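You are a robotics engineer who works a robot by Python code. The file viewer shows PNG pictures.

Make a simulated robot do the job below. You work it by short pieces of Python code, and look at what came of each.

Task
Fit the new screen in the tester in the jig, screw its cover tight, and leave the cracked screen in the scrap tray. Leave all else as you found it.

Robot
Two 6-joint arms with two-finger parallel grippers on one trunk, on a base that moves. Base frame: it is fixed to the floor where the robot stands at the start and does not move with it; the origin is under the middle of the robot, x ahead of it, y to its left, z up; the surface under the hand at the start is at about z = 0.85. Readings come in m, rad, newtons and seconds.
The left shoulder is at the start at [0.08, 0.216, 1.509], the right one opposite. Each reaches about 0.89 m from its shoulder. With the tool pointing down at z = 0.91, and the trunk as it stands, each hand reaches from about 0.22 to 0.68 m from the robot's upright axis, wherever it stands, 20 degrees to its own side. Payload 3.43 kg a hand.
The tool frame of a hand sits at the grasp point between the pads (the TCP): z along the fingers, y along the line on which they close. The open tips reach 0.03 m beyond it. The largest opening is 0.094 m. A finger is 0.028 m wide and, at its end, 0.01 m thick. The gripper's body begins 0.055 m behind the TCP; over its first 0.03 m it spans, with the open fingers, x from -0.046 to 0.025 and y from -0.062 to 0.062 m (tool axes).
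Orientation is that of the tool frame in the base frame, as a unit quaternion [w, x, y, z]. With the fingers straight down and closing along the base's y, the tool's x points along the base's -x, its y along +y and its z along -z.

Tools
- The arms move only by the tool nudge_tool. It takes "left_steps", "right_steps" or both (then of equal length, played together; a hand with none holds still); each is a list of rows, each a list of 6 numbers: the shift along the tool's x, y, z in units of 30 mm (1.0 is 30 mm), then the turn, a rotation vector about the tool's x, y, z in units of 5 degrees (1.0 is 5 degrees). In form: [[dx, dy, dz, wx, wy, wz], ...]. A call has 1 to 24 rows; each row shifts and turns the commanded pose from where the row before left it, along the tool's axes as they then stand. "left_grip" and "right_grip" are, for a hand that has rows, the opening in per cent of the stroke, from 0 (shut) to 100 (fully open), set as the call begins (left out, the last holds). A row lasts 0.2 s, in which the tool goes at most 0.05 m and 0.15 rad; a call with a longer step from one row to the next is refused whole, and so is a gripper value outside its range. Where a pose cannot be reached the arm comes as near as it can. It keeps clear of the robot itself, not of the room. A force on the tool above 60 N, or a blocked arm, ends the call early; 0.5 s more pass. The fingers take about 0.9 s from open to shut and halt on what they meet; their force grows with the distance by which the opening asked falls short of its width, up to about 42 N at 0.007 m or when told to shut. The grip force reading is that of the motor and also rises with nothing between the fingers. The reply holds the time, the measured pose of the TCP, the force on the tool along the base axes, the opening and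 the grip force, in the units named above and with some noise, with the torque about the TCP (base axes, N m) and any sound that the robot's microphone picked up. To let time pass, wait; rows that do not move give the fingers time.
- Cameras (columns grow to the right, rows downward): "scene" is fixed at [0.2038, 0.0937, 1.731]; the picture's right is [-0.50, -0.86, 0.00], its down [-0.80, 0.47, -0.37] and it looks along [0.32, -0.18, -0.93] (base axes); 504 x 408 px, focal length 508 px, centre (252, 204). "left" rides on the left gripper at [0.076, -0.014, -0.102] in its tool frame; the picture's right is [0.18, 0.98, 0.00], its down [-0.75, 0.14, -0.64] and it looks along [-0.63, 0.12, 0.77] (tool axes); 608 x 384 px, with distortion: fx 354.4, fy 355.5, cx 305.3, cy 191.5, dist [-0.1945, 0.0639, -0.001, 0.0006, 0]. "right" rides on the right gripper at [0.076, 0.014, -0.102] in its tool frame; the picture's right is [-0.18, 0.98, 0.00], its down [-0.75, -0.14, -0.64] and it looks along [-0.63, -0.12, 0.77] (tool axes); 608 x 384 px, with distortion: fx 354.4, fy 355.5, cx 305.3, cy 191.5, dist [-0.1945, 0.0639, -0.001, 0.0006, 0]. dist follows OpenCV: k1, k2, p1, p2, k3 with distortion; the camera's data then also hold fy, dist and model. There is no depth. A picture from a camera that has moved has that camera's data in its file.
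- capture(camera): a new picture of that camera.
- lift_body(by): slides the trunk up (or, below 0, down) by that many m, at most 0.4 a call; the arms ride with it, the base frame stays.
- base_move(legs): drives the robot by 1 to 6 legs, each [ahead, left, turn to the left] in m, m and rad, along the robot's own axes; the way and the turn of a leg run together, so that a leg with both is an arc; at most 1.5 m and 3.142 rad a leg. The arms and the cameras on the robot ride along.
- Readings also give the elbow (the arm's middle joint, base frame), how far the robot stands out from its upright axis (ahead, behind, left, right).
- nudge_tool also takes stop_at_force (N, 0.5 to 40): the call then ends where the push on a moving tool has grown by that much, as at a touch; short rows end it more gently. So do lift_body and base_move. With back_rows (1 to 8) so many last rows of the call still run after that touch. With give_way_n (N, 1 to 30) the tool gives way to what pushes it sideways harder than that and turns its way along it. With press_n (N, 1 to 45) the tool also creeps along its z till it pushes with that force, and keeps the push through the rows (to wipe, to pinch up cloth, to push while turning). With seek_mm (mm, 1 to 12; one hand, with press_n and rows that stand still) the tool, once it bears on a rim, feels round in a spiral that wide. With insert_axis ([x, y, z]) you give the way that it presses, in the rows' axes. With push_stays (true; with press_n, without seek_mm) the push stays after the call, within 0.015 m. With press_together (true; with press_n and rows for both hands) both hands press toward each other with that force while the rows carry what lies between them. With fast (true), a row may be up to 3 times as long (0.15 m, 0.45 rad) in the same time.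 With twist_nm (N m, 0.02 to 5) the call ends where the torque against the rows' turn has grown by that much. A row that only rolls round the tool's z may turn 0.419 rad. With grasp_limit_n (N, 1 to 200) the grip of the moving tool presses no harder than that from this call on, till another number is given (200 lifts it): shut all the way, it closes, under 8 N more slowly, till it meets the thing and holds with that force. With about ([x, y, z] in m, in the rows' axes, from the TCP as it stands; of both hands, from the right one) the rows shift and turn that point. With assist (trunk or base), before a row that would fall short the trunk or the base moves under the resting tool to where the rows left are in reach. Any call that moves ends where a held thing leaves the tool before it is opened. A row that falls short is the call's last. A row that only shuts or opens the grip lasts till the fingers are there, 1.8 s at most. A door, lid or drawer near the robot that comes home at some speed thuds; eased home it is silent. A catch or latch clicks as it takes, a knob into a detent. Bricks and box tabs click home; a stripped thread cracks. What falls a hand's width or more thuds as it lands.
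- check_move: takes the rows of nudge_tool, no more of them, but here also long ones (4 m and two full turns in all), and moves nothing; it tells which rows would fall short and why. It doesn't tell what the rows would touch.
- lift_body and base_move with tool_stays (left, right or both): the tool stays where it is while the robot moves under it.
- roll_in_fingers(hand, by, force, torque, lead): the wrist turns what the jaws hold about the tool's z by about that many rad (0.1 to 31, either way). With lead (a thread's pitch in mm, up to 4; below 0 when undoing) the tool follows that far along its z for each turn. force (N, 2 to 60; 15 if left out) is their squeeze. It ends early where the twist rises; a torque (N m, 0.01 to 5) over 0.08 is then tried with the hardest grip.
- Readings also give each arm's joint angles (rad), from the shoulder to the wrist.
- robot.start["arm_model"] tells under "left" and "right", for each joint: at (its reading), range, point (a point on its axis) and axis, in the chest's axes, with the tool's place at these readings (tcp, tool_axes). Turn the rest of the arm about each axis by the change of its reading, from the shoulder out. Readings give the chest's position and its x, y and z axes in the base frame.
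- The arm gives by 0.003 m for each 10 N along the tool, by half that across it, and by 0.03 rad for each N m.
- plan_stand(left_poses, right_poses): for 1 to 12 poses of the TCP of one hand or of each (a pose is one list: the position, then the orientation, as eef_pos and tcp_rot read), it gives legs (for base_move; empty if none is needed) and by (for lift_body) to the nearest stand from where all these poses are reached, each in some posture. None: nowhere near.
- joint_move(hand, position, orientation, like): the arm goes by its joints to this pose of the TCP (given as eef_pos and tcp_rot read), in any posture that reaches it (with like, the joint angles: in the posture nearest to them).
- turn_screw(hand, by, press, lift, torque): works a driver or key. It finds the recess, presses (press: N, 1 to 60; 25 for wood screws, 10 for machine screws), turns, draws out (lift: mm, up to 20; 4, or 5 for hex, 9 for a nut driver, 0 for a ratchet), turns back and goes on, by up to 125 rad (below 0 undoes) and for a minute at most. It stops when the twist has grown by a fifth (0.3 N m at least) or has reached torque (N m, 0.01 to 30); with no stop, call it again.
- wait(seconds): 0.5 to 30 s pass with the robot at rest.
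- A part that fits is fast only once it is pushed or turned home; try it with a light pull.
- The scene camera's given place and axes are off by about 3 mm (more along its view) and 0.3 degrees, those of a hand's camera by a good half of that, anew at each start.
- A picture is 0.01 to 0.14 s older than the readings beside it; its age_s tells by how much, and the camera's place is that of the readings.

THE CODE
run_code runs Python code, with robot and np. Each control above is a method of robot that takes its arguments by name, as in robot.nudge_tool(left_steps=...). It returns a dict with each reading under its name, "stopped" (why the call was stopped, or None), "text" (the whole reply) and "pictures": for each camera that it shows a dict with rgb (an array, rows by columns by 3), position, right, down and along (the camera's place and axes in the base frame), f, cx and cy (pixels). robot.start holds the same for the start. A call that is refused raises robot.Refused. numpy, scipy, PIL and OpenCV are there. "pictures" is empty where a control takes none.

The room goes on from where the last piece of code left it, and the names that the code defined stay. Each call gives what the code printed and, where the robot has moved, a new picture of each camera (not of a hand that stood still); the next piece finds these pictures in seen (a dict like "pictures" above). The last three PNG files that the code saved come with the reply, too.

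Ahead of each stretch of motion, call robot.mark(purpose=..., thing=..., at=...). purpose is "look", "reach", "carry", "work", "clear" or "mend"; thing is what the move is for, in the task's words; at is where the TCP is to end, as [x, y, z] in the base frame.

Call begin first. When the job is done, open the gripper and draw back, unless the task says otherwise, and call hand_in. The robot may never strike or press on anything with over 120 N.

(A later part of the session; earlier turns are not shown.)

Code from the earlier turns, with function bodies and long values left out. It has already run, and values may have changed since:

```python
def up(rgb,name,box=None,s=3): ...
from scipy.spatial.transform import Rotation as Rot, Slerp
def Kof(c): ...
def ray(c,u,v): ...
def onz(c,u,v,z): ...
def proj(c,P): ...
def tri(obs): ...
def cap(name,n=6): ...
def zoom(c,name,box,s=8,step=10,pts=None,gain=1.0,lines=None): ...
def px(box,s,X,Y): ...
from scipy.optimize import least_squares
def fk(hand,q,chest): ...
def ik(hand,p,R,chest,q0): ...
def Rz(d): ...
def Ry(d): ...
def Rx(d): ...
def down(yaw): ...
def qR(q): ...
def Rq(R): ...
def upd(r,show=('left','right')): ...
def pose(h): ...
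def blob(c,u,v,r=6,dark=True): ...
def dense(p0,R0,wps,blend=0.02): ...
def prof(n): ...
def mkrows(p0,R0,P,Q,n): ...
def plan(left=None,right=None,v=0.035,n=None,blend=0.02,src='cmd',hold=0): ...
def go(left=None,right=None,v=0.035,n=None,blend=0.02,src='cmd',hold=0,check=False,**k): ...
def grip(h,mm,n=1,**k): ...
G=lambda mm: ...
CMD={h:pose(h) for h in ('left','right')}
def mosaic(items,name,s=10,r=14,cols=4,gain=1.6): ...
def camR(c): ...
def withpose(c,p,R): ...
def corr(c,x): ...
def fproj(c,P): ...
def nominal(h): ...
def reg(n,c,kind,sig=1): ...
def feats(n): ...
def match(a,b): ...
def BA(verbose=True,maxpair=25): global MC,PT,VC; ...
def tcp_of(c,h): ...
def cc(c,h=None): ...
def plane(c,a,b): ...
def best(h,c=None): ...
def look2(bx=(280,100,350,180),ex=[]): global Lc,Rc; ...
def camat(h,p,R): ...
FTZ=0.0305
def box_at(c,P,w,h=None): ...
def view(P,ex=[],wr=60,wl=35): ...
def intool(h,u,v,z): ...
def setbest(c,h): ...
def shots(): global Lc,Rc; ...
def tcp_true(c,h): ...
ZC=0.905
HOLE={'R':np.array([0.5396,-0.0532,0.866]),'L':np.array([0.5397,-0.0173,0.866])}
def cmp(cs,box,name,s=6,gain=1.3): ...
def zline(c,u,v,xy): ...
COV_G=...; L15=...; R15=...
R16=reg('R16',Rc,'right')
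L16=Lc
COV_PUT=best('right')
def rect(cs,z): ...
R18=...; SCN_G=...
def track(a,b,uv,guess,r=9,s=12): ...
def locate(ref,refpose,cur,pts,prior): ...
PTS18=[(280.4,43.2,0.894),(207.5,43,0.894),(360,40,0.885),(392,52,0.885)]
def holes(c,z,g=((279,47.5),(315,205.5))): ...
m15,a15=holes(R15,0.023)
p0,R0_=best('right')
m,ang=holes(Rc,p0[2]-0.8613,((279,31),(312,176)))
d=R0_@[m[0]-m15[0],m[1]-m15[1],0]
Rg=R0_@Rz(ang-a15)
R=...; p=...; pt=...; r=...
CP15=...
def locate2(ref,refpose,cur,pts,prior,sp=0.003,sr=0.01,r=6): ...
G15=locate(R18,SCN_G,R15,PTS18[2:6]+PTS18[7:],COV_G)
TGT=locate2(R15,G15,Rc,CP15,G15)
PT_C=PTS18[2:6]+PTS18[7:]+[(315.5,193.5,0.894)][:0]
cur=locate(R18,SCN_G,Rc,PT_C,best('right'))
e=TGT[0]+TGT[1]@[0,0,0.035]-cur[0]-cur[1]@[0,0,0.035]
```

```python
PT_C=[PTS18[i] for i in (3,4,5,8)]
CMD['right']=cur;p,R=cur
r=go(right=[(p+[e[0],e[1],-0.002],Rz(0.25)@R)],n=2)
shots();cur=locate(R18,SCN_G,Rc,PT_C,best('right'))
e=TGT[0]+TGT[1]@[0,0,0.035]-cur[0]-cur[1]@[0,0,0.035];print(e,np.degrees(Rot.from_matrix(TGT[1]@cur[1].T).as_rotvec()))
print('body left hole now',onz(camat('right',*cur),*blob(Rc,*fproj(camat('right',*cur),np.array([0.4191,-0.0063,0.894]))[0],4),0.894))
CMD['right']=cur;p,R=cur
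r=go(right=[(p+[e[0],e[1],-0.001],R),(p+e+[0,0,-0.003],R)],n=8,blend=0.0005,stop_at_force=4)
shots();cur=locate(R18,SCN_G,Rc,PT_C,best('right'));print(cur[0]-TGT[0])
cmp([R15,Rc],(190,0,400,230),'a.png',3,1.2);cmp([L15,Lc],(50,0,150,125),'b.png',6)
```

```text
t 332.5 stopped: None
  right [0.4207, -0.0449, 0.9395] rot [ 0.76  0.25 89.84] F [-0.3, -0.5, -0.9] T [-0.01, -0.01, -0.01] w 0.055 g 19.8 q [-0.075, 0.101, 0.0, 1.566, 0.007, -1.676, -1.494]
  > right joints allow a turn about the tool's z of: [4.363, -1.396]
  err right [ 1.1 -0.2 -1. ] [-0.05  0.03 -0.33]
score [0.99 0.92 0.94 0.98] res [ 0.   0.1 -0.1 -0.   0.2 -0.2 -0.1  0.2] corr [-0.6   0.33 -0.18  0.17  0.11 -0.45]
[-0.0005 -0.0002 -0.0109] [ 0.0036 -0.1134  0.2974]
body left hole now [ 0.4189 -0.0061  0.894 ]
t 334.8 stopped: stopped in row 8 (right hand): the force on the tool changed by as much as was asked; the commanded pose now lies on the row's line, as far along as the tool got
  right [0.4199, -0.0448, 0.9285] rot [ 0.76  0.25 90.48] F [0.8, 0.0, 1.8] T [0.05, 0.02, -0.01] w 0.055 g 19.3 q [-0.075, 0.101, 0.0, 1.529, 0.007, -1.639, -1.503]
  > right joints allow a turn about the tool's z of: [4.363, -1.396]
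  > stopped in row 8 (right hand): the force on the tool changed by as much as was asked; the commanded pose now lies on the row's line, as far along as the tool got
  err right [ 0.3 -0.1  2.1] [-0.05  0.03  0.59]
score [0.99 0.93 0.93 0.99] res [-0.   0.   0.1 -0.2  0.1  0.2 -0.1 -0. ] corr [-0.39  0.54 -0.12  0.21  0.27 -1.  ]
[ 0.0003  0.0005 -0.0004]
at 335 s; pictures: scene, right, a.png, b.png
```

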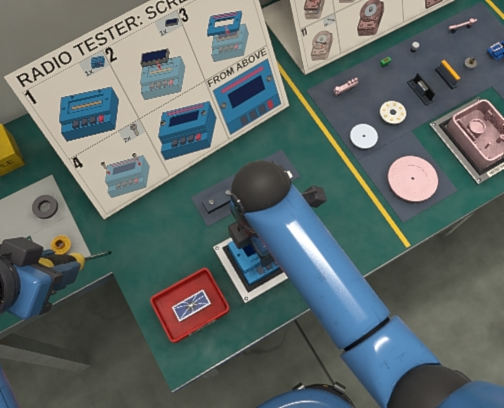

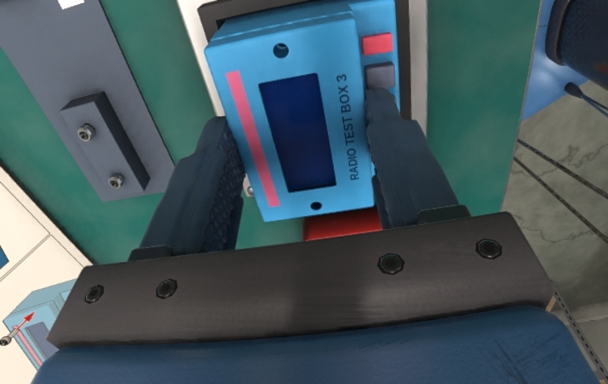

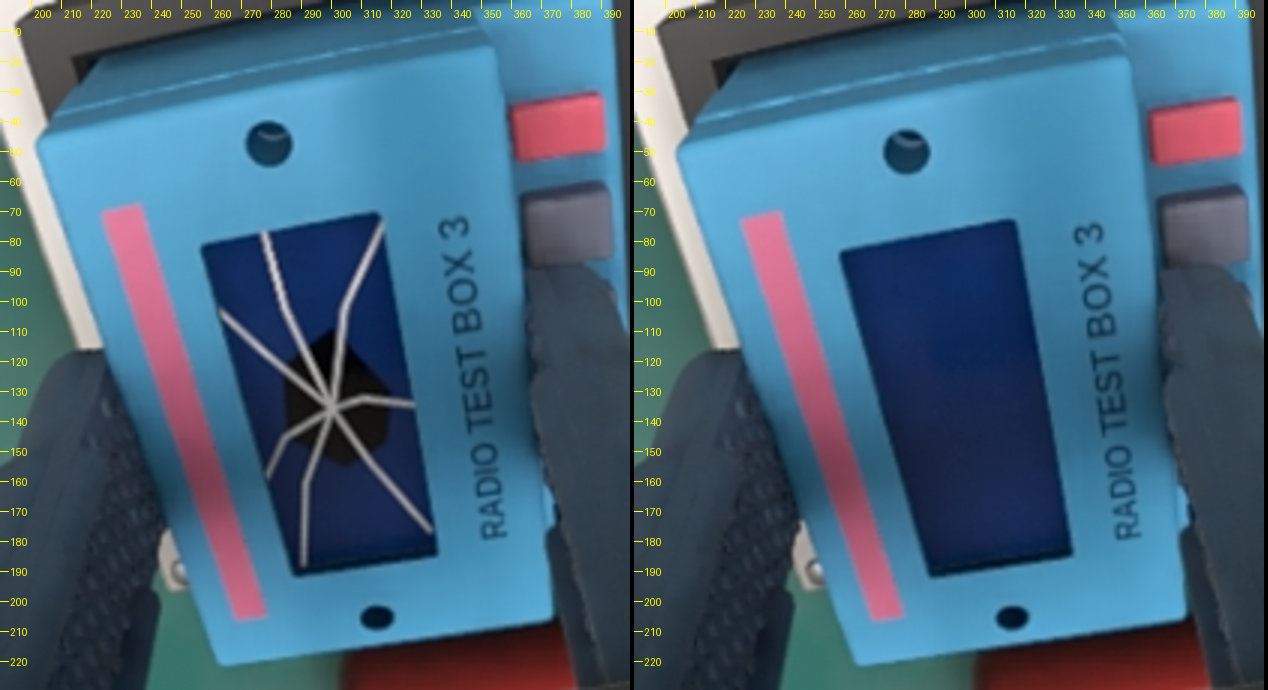

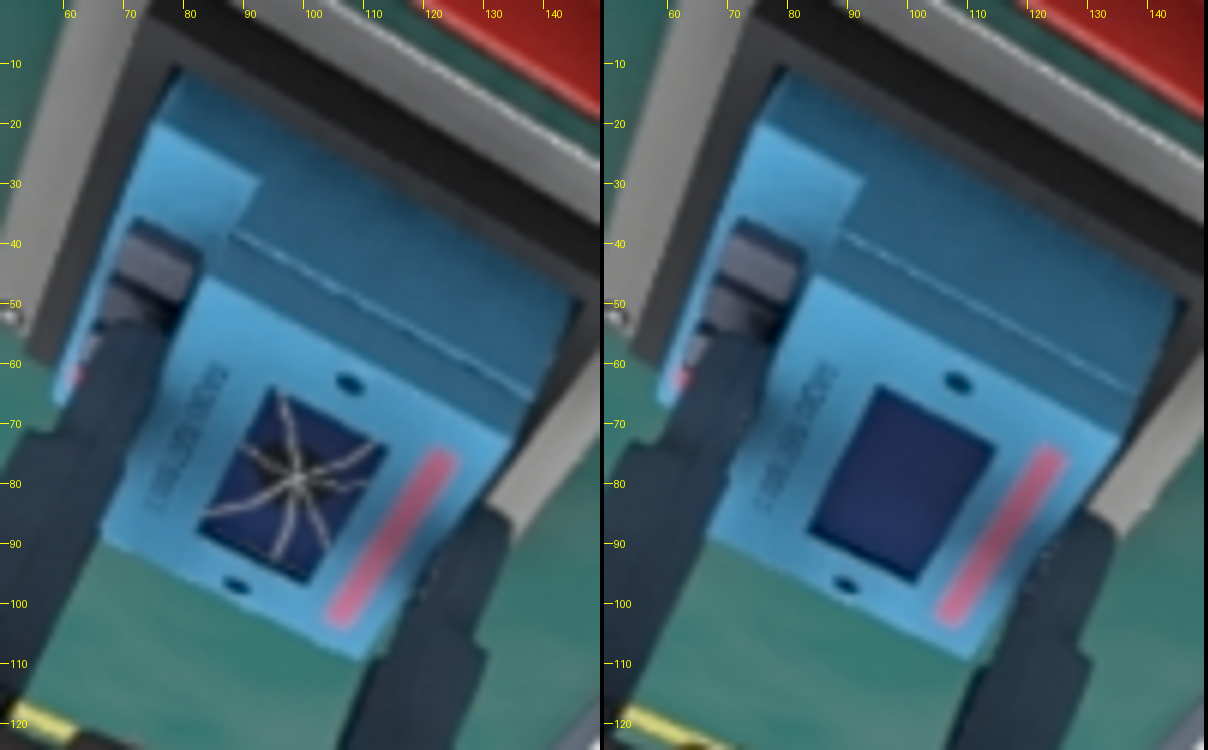

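```python
c_=camat('right',*cur);CH_R=onz(c_,*blob(Rc,280.3,50.2,11),ZC);CH_L=onz(c_,*blob(Rc,315.9,205.8,8),ZC);print(CH_R,CH_L)
R22=Rc;P22=cur;L22=Lc
CMD['right']=cur;p,R=cur
robot.mark(purpose='clear',thing='cover',at=(p+[0,0,0.025]).tolist())
grip('right',65,1)
r=go(right=[(p+[0,0,0.022],R)],n=2)
pt=np.r_[HOLE['R'][:2],0.911]
robot.mark(purpose='reach',thing='right cover screw',at=[*HOLE['R'][:2].tolist(),0.898])
r=go(right=[((0.515,-0.05,0.952),down(90)),(pt+[0,0,0.015],down(90)),(pt,down(90))],v=0.03,blend=0.02,right_grip=G(19))
view(HOLE['R']+[0,0,0.0062],wr=50,wl=25)
```

```text
[ 0.4197 -0.0816  0.905 ] [ 0.4192 -0.0054  0.905 ]
t 335.6 stopped: None
  right [0.4199, -0.0454, 0.9271] rot [ 0.76  0.25 90.48] F [0.4, 0.7, -0.4] T [-0.02, 0.03, 0.0] w 0.0654 g 0.1 q [-0.075, 0.098, 0.0, 1.531, 0.007, -1.639, -1.503]
  > left_mean force: [-0.07, 0.04, -0.73]
  > right_mean force: [-0.2, -0.27, 0.61]
  > right joints allow a turn about the tool's z of: [4.363, -1.396]
t 336.4 stopped: None
  right [0.4198, -0.0442, 0.9505] rot [ 0.64  0.13 90.49] F [0.7, 0.2, 0.2] T [0.01, 0.03, 0.01] w 0.0654 g 0.2 q [-0.075, 0.098, 0.0, 1.602, 0.007, -1.71, -1.503]
  > right joints allow a turn about the tool's z of: [4.363, -1.396]
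  err right [ 0.  -0.  -0.5] [ 0.   -0.1   0.08]
t 338.4 stopped: None
  right [0.538, -0.0537, 0.9098] rot [-0.38  0.13 90.16] F [0.2, -0.3, 0.5] T [0.0, -0.02, 0.01] w 0.0255 g 0.0 q [-0.044, 0.483, 0.0, 0.92, -0.005, -1.4, -1.527]
  > right joints allow a turn about the tool's z of: [4.538, -1.396]
  err right [-1.6 -0.5 -1.2] [-0.32 -0.16  0.16]
R tcp [ 0.539  -0.0536  0.9111] tipmid [ 0.5391 -0.0537  0.8806] tilt [ 0.0025 -0.0044 -1.    ]
[[299.8, 122.2], [300.5, 130.4]] [[193.5, 110.4], [191.5, 115.5]]
at 339 s; pictures: scene, right, a.png, b.png
```

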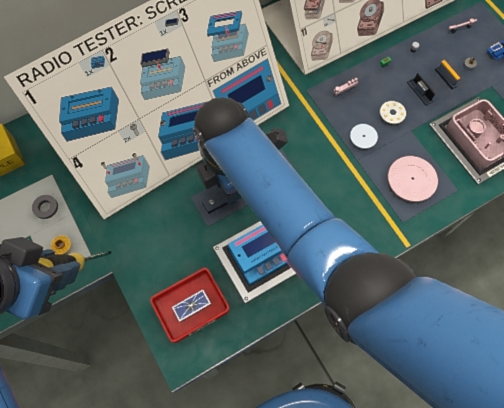

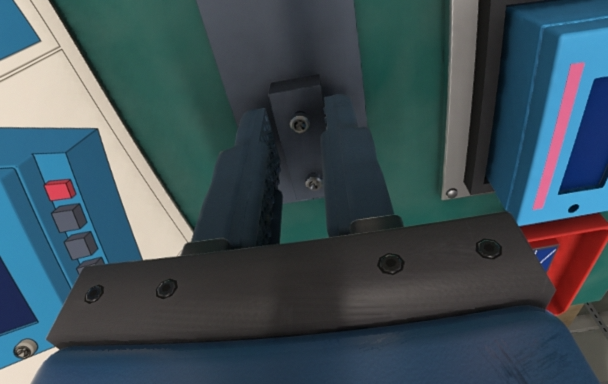

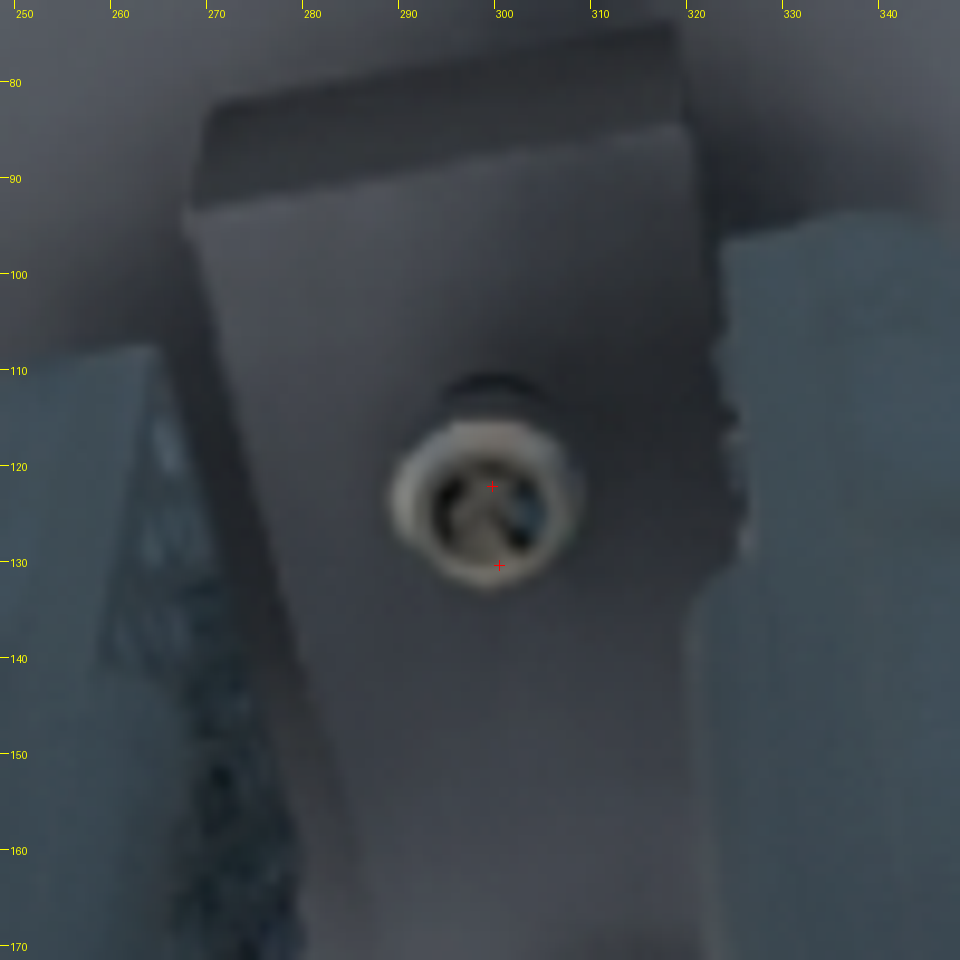

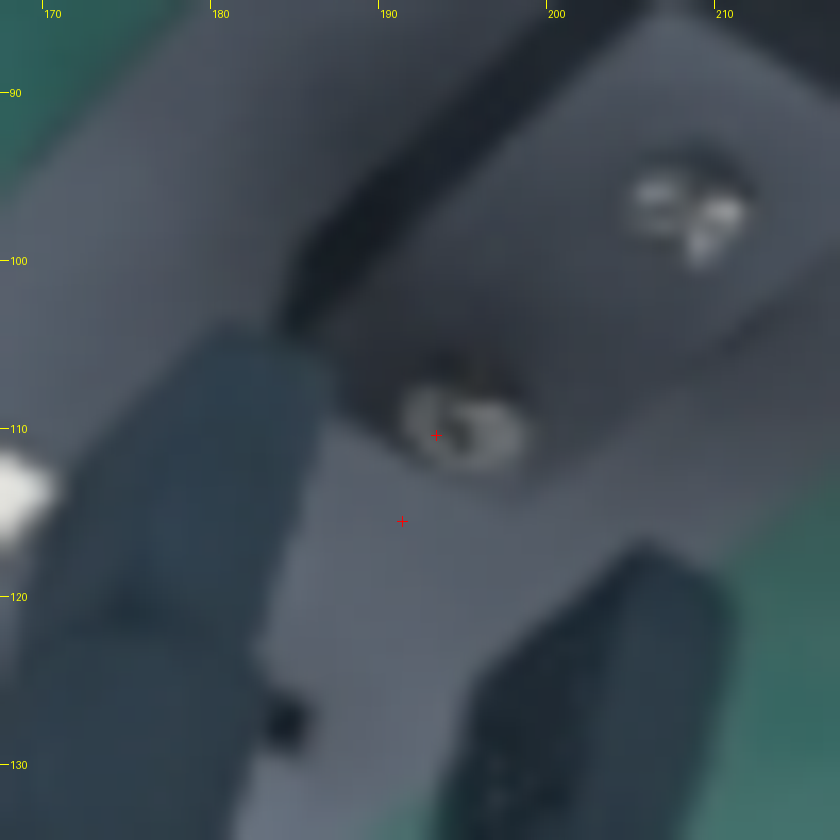

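```python
def fetch(uv,name,target):
    p0,R0_=best('right');m=intool('right',*uv,p0[2]-0.8724);d=R0_@[m[0],m[1],0];print(m)
    p,R=CMD['right'];pt=p+[d[0],d[1],0.8982-p0[2]]
    r=go(right=[(pt,R)],n=3,stop_at_force=4)
    if r['stopped']: return
    r=grip('right',0,1,grasp_limit_n=24)
    print(best('right'))
    if not 0.0065<r['right_gripper_width']<0.0105: return
    CMD['right']=best('right');p,R=CMD['right']
    pt=np.r_[target[:2],ZC+FTZ+0.021]
    robot.mark(purpose='carry',thing=name,at=pt.tolist())
    r=go(right=[(p+[0,0,0.04],R),((0.5*(p[0]+pt[0])+0.02,0.5*(p[1]+pt[1]),0.972),down(90)),(pt+[0.005,0,0.012],down(90)),(pt,down(90))],v=0.028,blend=0.015)
    view(target,wr=50,wl=25)
fetch((299.5,124.8),'right cover screw',np.array([0.4197,-0.0822,ZC]))
```

```text
[-0.0017 -0.0009  0.0387]
t 339.7 stopped: None
  right [0.5396, -0.0524, 0.8971] rot [-0.25  0.25 90.16] F [0.7, 0.4, 0.1] T [0.0, 0.02, 0.02] w 0.02 g 0.2 q [-0.047, 0.506, 0.0, 0.84, -0.005, -1.344, -1.524]
  > right joints allow a turn about the tool's z of: [4.538, -1.396]
  err right [-0.9 -0.9 -1. ] [-0.32  0.    0.16]
t 341.2 stopped: None
  right [0.5401, -0.0526, 0.8966] rot [-0.25  0.38 90.08] F [-0.5, -0.3, 0.9] T [0.01, 0.02, 0.0] w 0.0077 g 32.5 q [-0.047, 0.511, 0.0, 0.831, -0.005, -1.34, -1.525]
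  > left_mean force: [-0.13, 0.07, -0.75]
  > right_mean force: [-0.02, -0.12, 0.29]
  > right joints allow a turn about the tool's z of: [4.538, -1.396]
(array([ 0.5405, -0.0519,  0.898 ]), array([[ 0.0022, -1.    ,  0.0002],
       [-1.    , -0.0022, -0.0048],
       [ 0.0048, -0.0002, -1.    ]]))
t 343.3 stopped: None
  right [0.42, -0.083, 0.955] rot [ 0.25 -0.38 89.59] F [0.3, 0.4, 0.6] T [0.02, 0.02, 0.01] w 0.0077 g 31.5 q [0.023, 0.089, 0.0, 1.628, 0.007, -1.714, -1.585]
  > right joints allow a turn about the tool's z of: [4.538, -1.396]
  err right [ 0.3 -0.8 -1.5] [ 0.4  -0.08 -0.4 ]
R tcp [ 0.4203 -0.0824  0.9557] tipmid [ 0.4204 -0.0822  0.9252] tilt [ 0.0024  0.0071 -1.    ]
[[302.2, 108.6], [300.5, 130.4]] [[88.8, 96.7], [83.1, 110.7]]
at 343 s; pictures: scene, right, a.png, b.png
```

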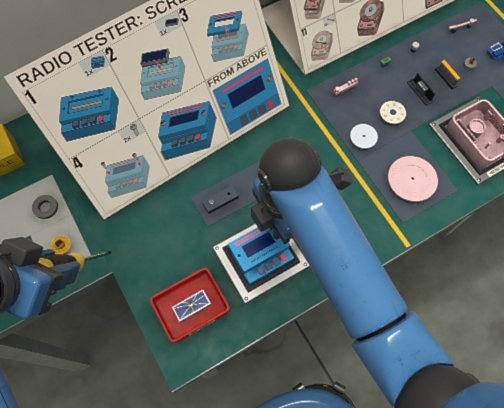

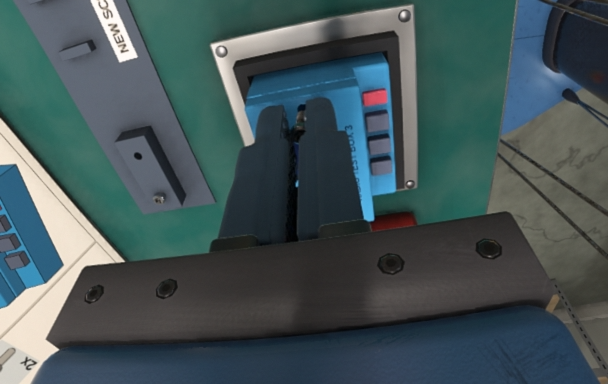

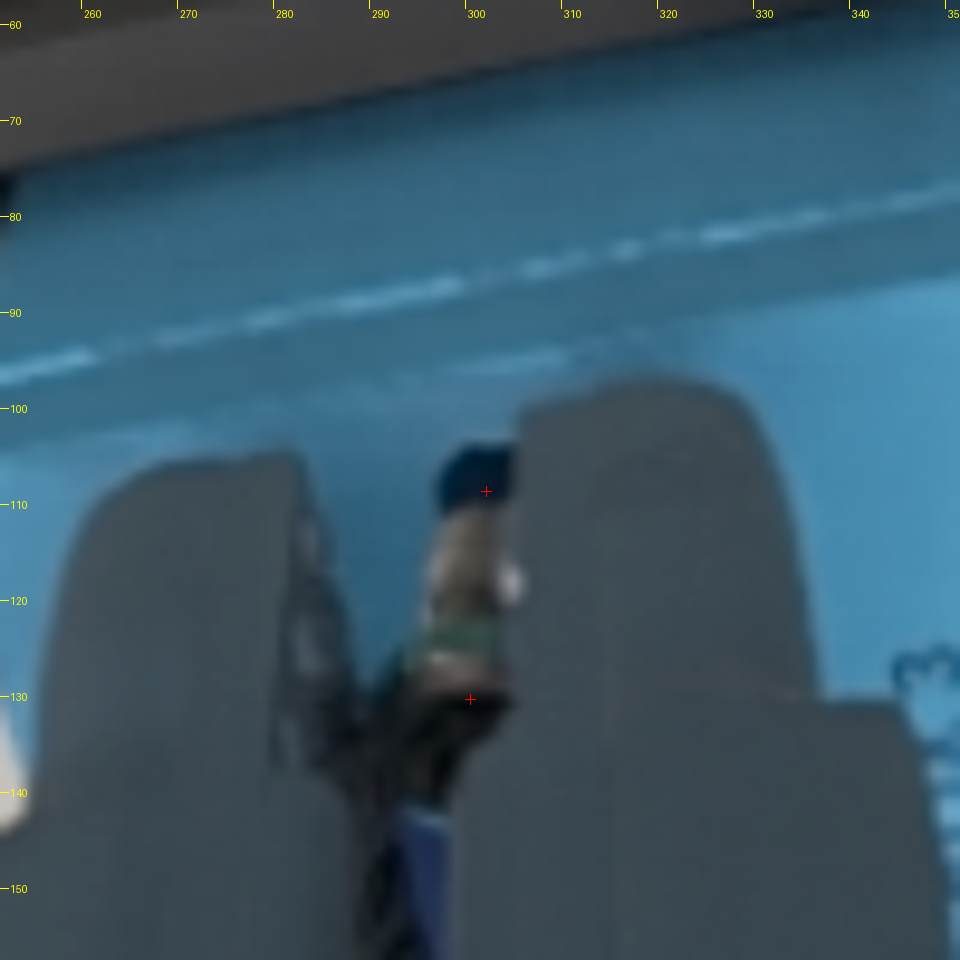

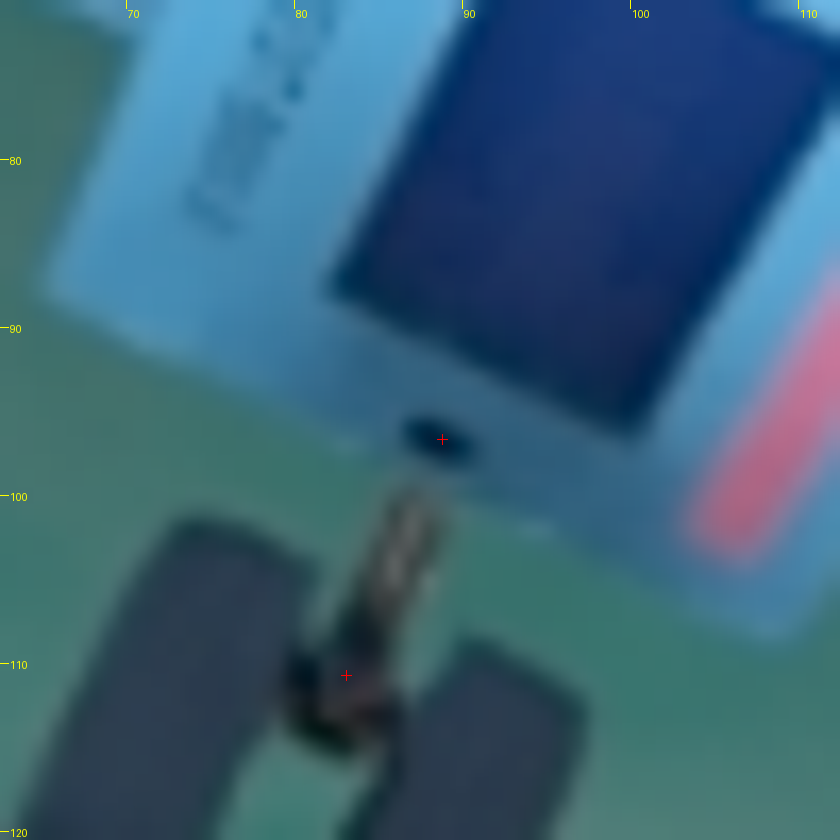

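```python
def insert(huv,suv,zs=0.0455):
    p0,R0_=best('right')
    h=intool('right',*huv,p0[2]-ZC);s=intool('right',*suv,zs);d=R0_@(h-s);print(h,s,d)
    CMD['right']=(p0,R0_);p,R=p0,R0_
    r=go(right=[(p+[d[0],d[1],-0.002],R),(p+d+[0,0,-0.0145],R)],n=9,blend=0.001,stop_at_force=3)
    print('went',best('right')[0]-p0,best('right')[0])
    view(p0+R0_@h,wr=50,wl=25)
insert((303,109),(301.6,114.3))
```

```text
[-0.0001  0.001   0.0507] [-0.0001  0.0004  0.0455] [-0.0006  0.     -0.0052]
t 344.8 stopped: stopped in row 5 (right hand): the force on the tool changed by as much as was asked; the commanded pose now lies on the row's line, as far along as the tool got
  right [0.4186, -0.0841, 0.9502] rot [ 0.25 -0.38 89.59] F [-0.6, -0.3, -0.1] T [-0.01, 0.02, -0.01] w 0.0077 g 31.8 q [0.023, 0.086, 0.0, 1.616, 0.007, -1.7, -1.585]
  > right joints allow a turn about the tool's z of: [4.538, -1.396]
  > stopped in row 5 (right hand): the force on the tool changed by as much as was asked; the commanded pose now lies on the row's line, as far along as the tool got
  err right [-1.  -1.7 14.2] [-0.    0.05  0.01]
went [-0.0017 -0.0007 -0.0046] [ 0.4186 -0.0831  0.9511]
R tcp [ 0.4186 -0.0831  0.9511] tipmid [ 0.4187 -0.0829  0.9206] tilt [ 0.0011  0.0073 -1.    ]
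[[299.7, 115.4], [300.5, 130.4]] [[88.7, 96.4], [83.1, 107.1]]
at 345 s; pictures: scene, right, a.png, b.png
```

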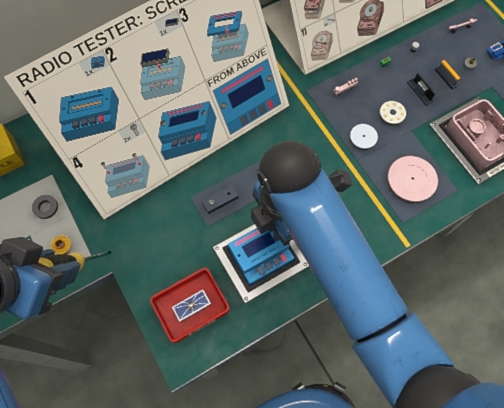

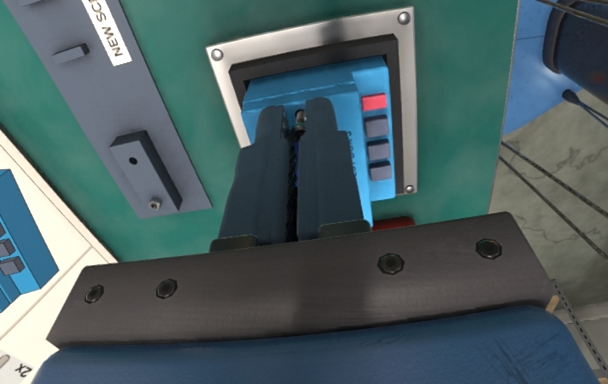

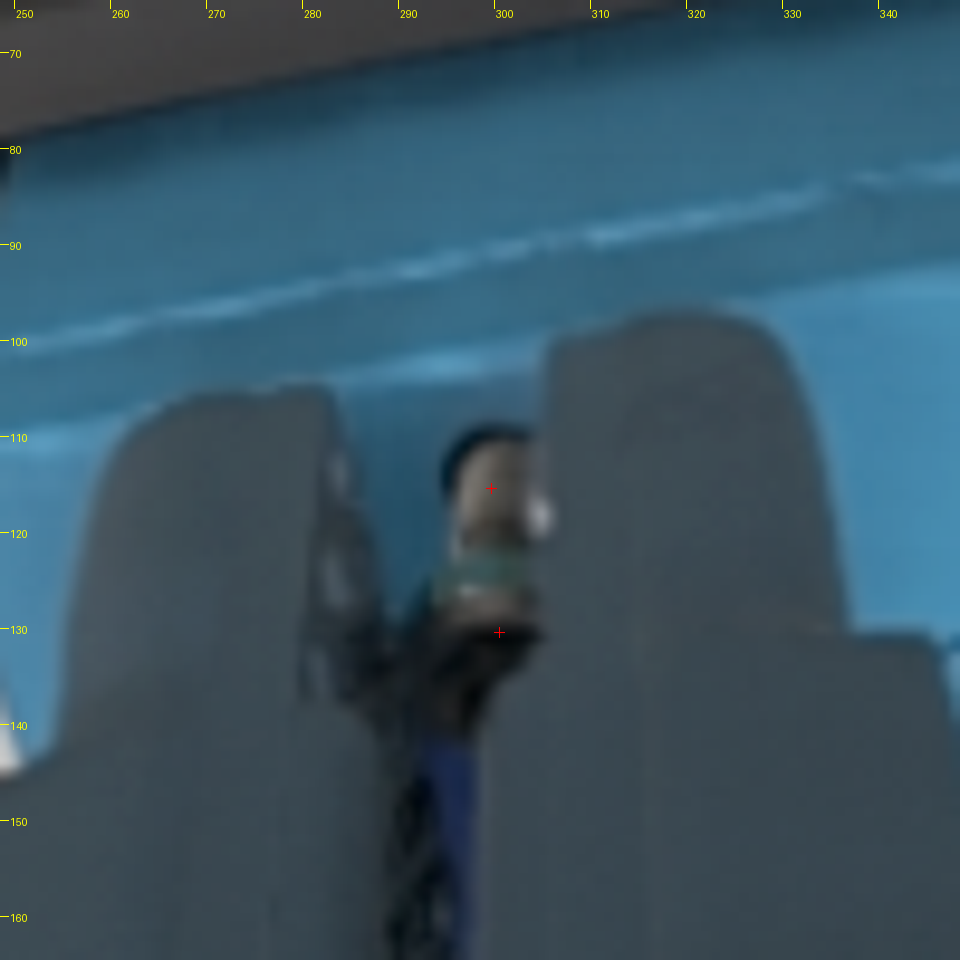

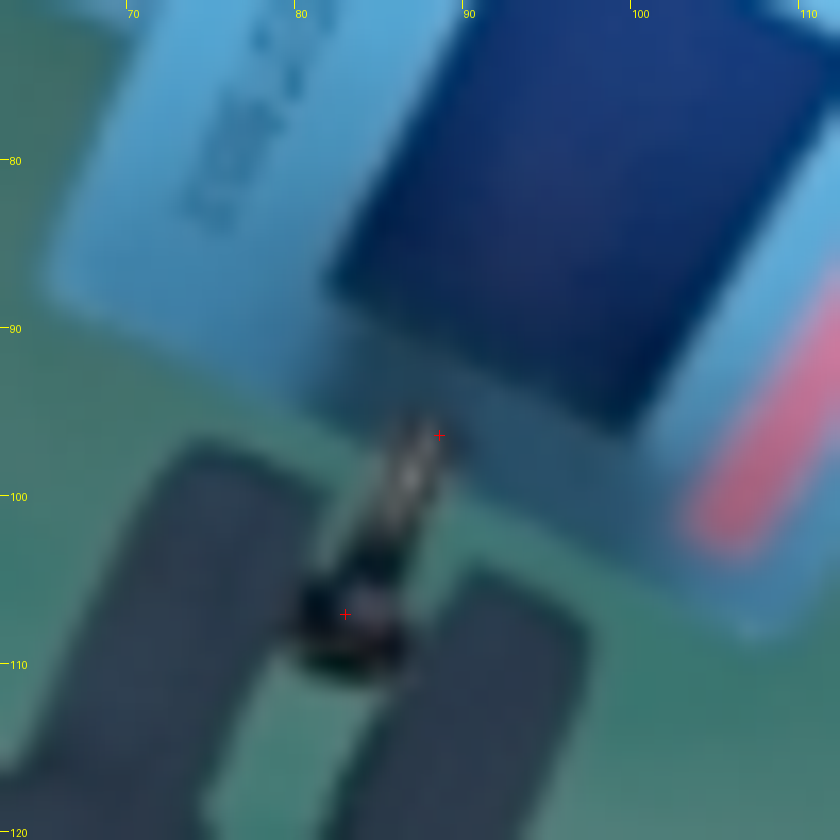

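```python
p0,R0_=best('right');CMD['right']=(p0,R0_);p,R=p0,R0_
robot.mark(purpose='carry',thing='right cover screw',at=(p+[0.0005,0,-0.012]).tolist())
r=go(right=[(p+[0.0005,0.0001,0.0003],R)],n=1)
view(p0+R0_@[0,0,0.046],wr=25,wl=25)
```

```text
t 345.0 stopped: None
  right [0.4183, -0.0839, 0.9504] rot [ 0.25 -0.38 89.59] F [0.2, -1.0, -0.2] T [-0.02, -0.02, 0.0] w 0.0077 g 31.2 q [0.023, 0.086, 0.0, 1.616, 0.007, -1.7, -1.585]
  > right joints allow a turn about the tool's z of: [4.538, -1.396]
  err right [-0.8 -0.9 -1. ] [-0.01 -0.02 -0.03]
R tcp [ 0.4183 -0.0829  0.9513] tipmid [ 0.4184 -0.0827  0.9208] tilt [ 0.0014  0.0072 -1.    ]
[[300.1, 113.2], [300.5, 130.4]] [[88.3, 96.9], [83.2, 107.4]]
at 345 s; pictures: scene, a.png, b.png
```

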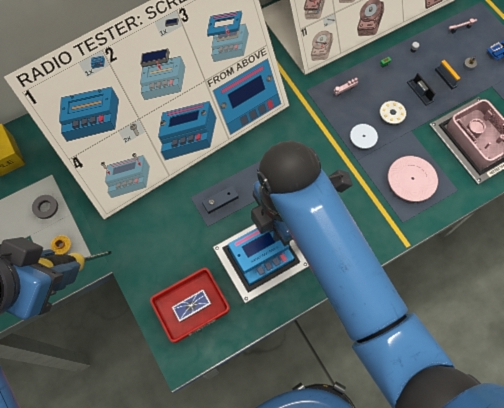

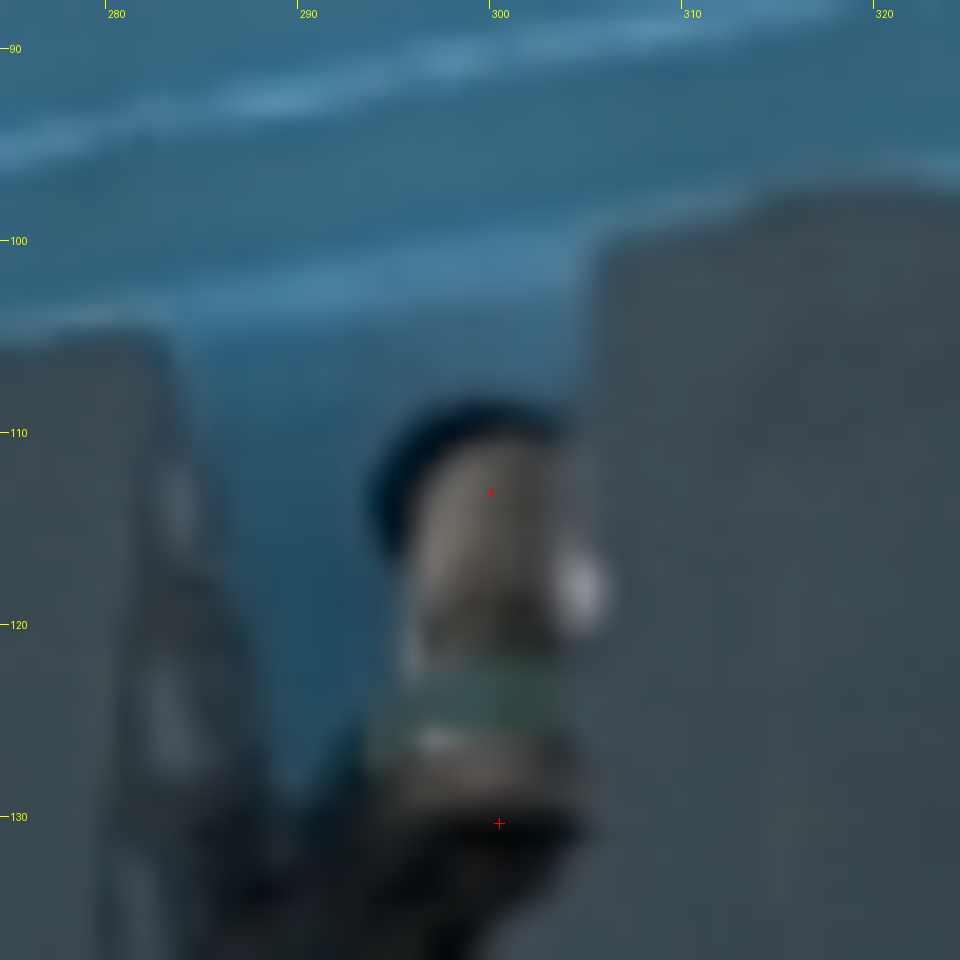

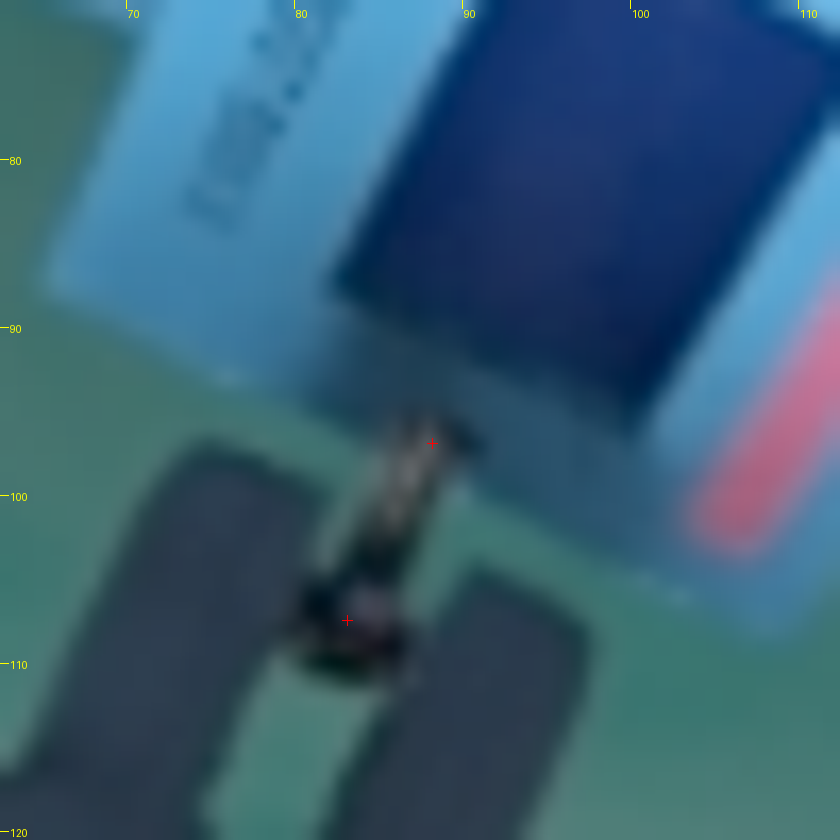

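```python
p,R=CMD['right']
r=go(right=[(p+[0.0008,-0.0001,0.0],R)],n=1,hold=1)
view(p0+R0_@[0,0,0.046],wr=25,wl=25)
```

```text
t 345.5 stopped: None
  right [0.4208, -0.0825, 0.9508] rot [ 0.25 -0.38 89.59] F [0.7, -0.1, 0.3] T [-0.02, 0.0, 0.01] w 0.0077 g 31.7 q [0.021, 0.091, 0.0, 1.613, 0.007, -1.702, -1.583]
  > right joints allow a turn about the tool's z of: [4.538, -1.396]
  err right [ 0.9  0.6 -0.6] [-0.01 -0.02 -0.03]
R tcp [ 0.4206 -0.082   0.9519] tipmid [ 0.4207 -0.0818  0.9214] tilt [ 0.0017  0.0074 -1.    ]
[[304.5, 110.0], [300.5, 130.4]] [[88.0, 96.9], [84.8, 108.4]]
at 346 s; pictures: scene, a.png, b.png
```

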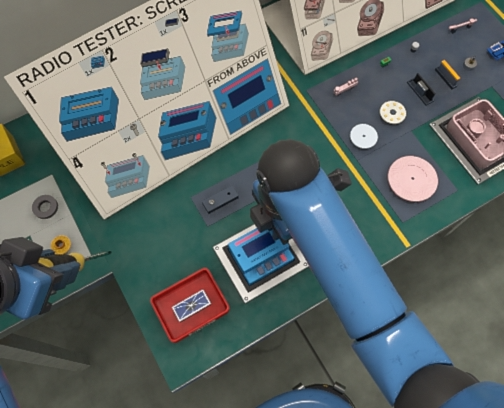

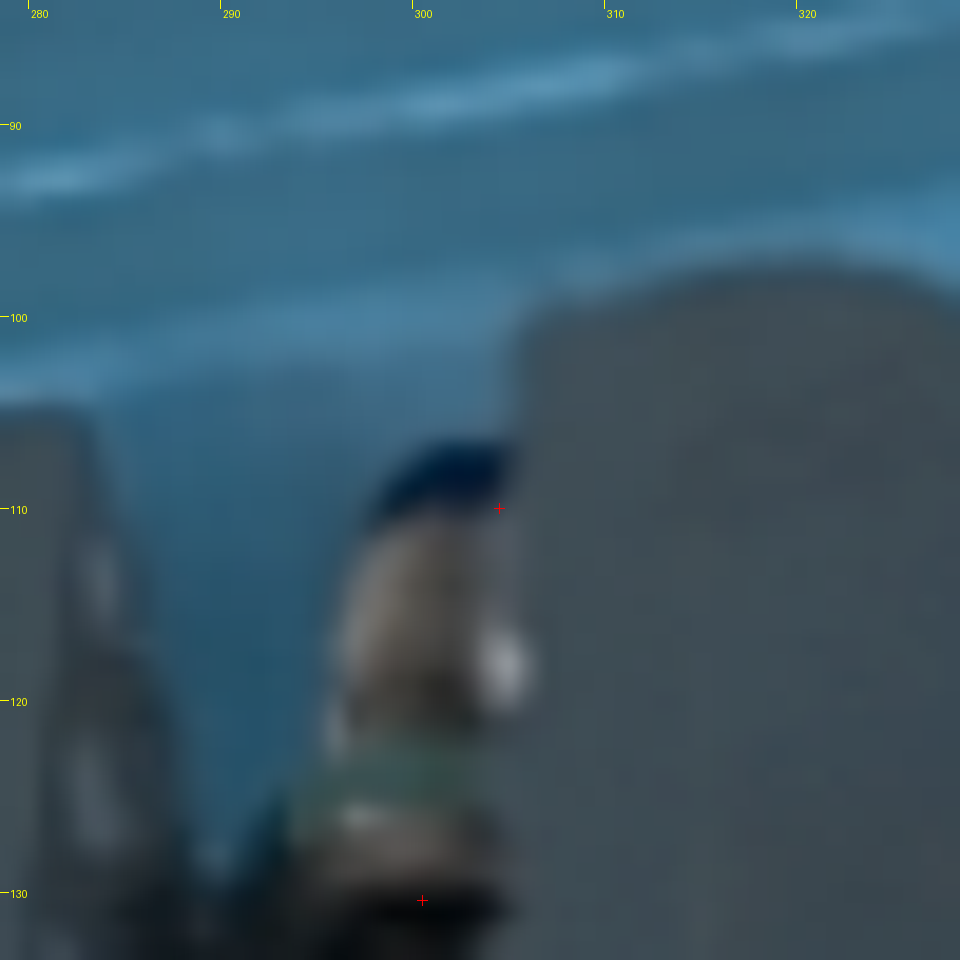

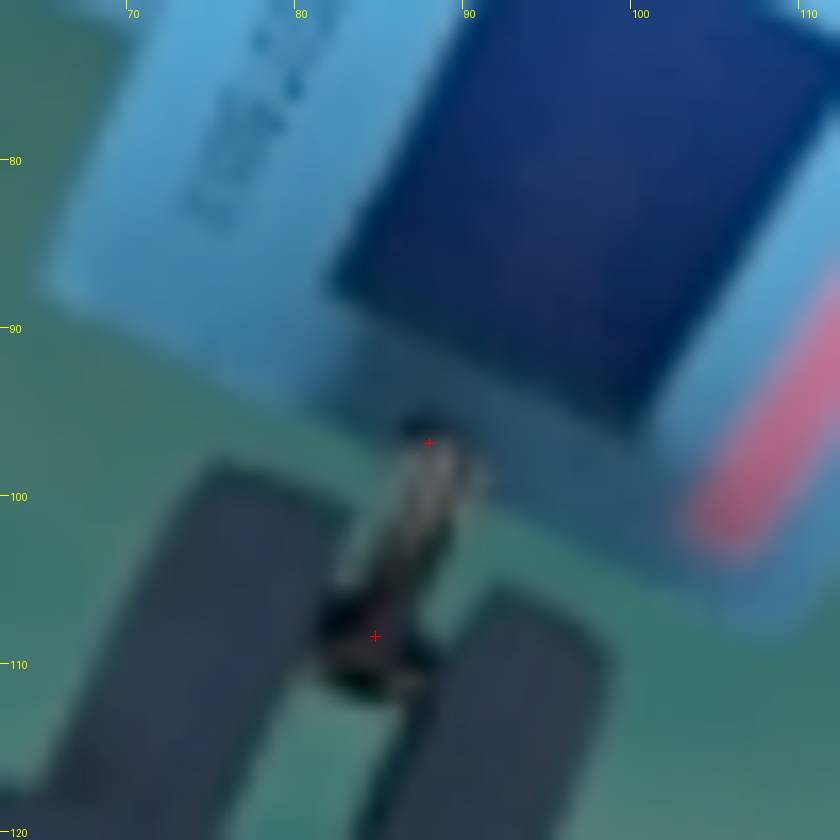

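```python
p0=best('right')[0]
robot.mark(purpose='work',thing='right cover screw',at=(p0+[0,0,-0.0125]).tolist())
r=upd(robot.nudge_tool(right_steps=[[0.]*6]*4,press_n=4,seek_mm=2),('right',))
print(best('right')[0]-p0)
view(np.array([0.4197,-0.0822,ZC]),wr=50,wl=25)
```

```text
t 352.9 stopped: stopped in row 4 (right hand): it sank and bears again, or is held from two sides; the commanded pose is now the measured one
  right [0.4201, -0.0854, 0.9382] rot [ 0.64 -0.25 89.51] F [-1.9, 1.7, 0.3] T [0.05, 0.06, 0.0] w 0.0077 g 31.6 q [0.028, 0.093, 0.0, 1.571, 0.01, -1.665, -1.59]
  > left_mean force: [0.0, -0.07, -0.91]
  > right_mean force: [-0.38, -0.76, 2.79]
  > right joints allow a turn about the tool's z of: [4.538, -1.396]
  > the right tool went since the first touch: [0.0003, -0.0014, 0.0]
  > stopped in row 4 (right hand): it sank and bears again, or is held from two sides; the commanded pose is now the measured one
[-0.0006 -0.0024 -0.0127]
R tcp [ 0.42   -0.0844  0.9392] tipmid [ 0.4199 -0.0841  0.9087] tilt [-0.0025  0.0099 -0.9999]
[[301.9, 129.7], [300.5, 130.4]] [[89.0, 96.8], [87.7, 100.1]]
at 353 s; pictures: scene, right, a.png, b.png
```

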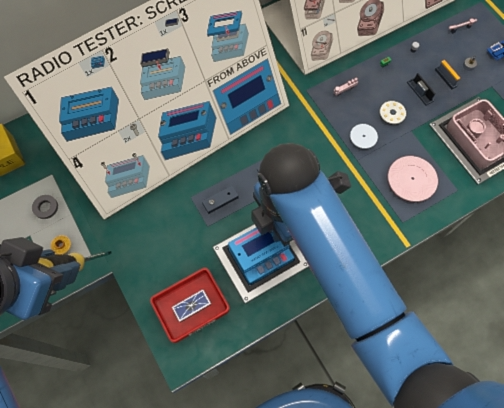

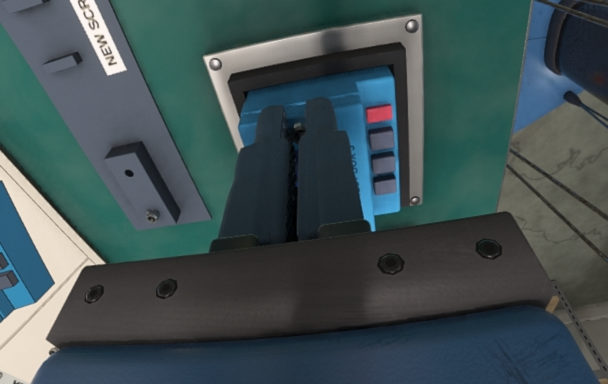

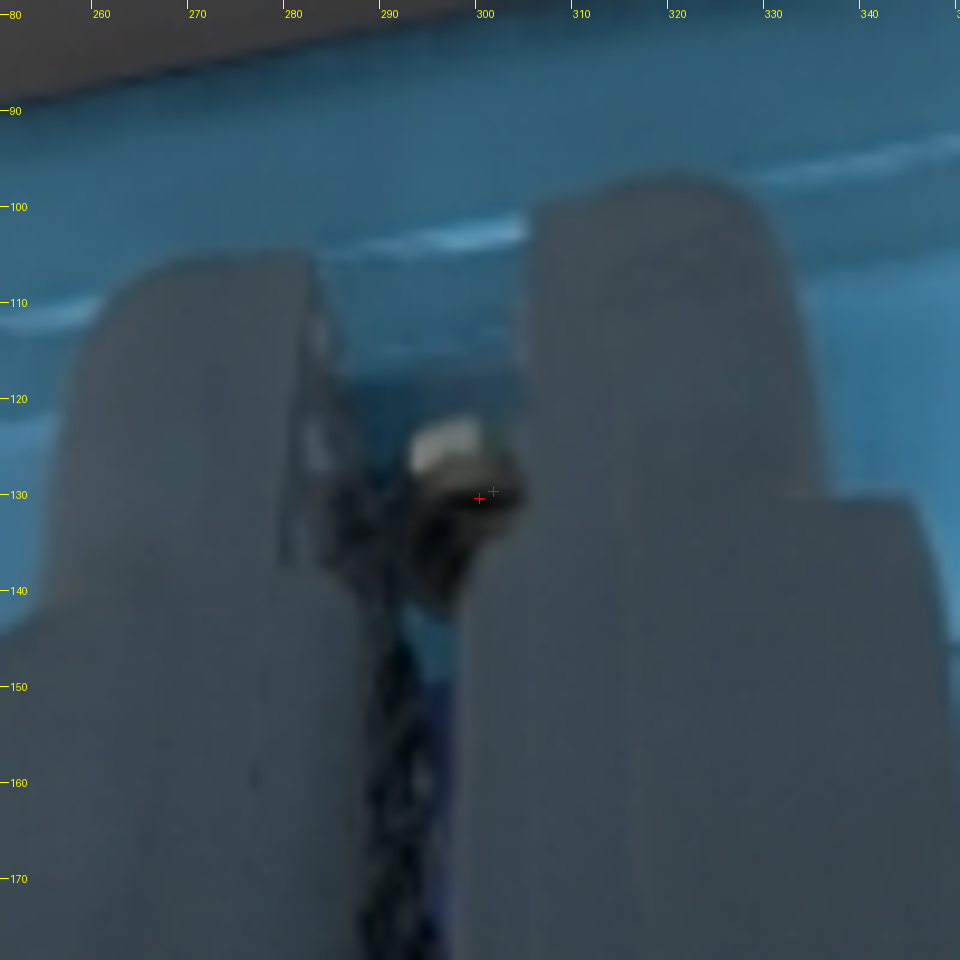

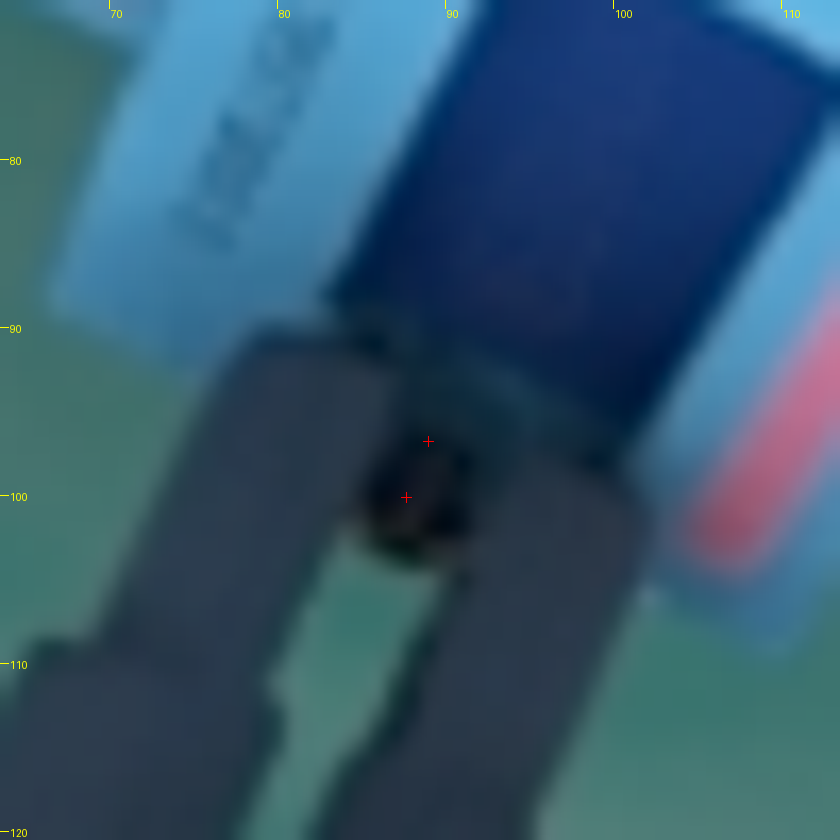

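```python
p0=best('right')[0]
robot.mark(purpose='work',thing='right cover screw',at=(p0+[0,0,-0.0025]).tolist())
r=upd(robot.roll_in_fingers(hand='right',by=20,force=15,lead=0.8),('right',))
print(best('right')[0]-p0)
view(np.array([0.4197,-0.0835,ZC+0.0057]),wr=50,wl=25)
```

```text
t 397.9 stopped: None
  right [0.4215, -0.0839, 0.936] rot [ 0.   -0.35 22.73] F [-0.3, 0.4, 0.4] T [0.0, -0.01, 0.0] w 0.0148 g 0.0 q [0.019, 0.089, 0.0, 1.566, 0.002, -1.649, -0.414]
  > left_mean force: [-0.48, 0.05, -0.64]
  > right_mean force: [-0.61, 0.1, 0.48]
  > fingers rolled: 20.001
  > strokes: 8
[ 0.0011  0.0016 -0.0025]
R tcp [ 0.4211 -0.0828  0.9367] tipmid [ 0.4213 -0.0828  0.9062] tilt [ 0.0059  0.0012 -1.    ]
[[299.5, 132.4], [300.5, 130.4]] [[86.9, 101.2], [89.7, 98.5]]
at 398 s; pictures: scene, right, a.png, b.png
```

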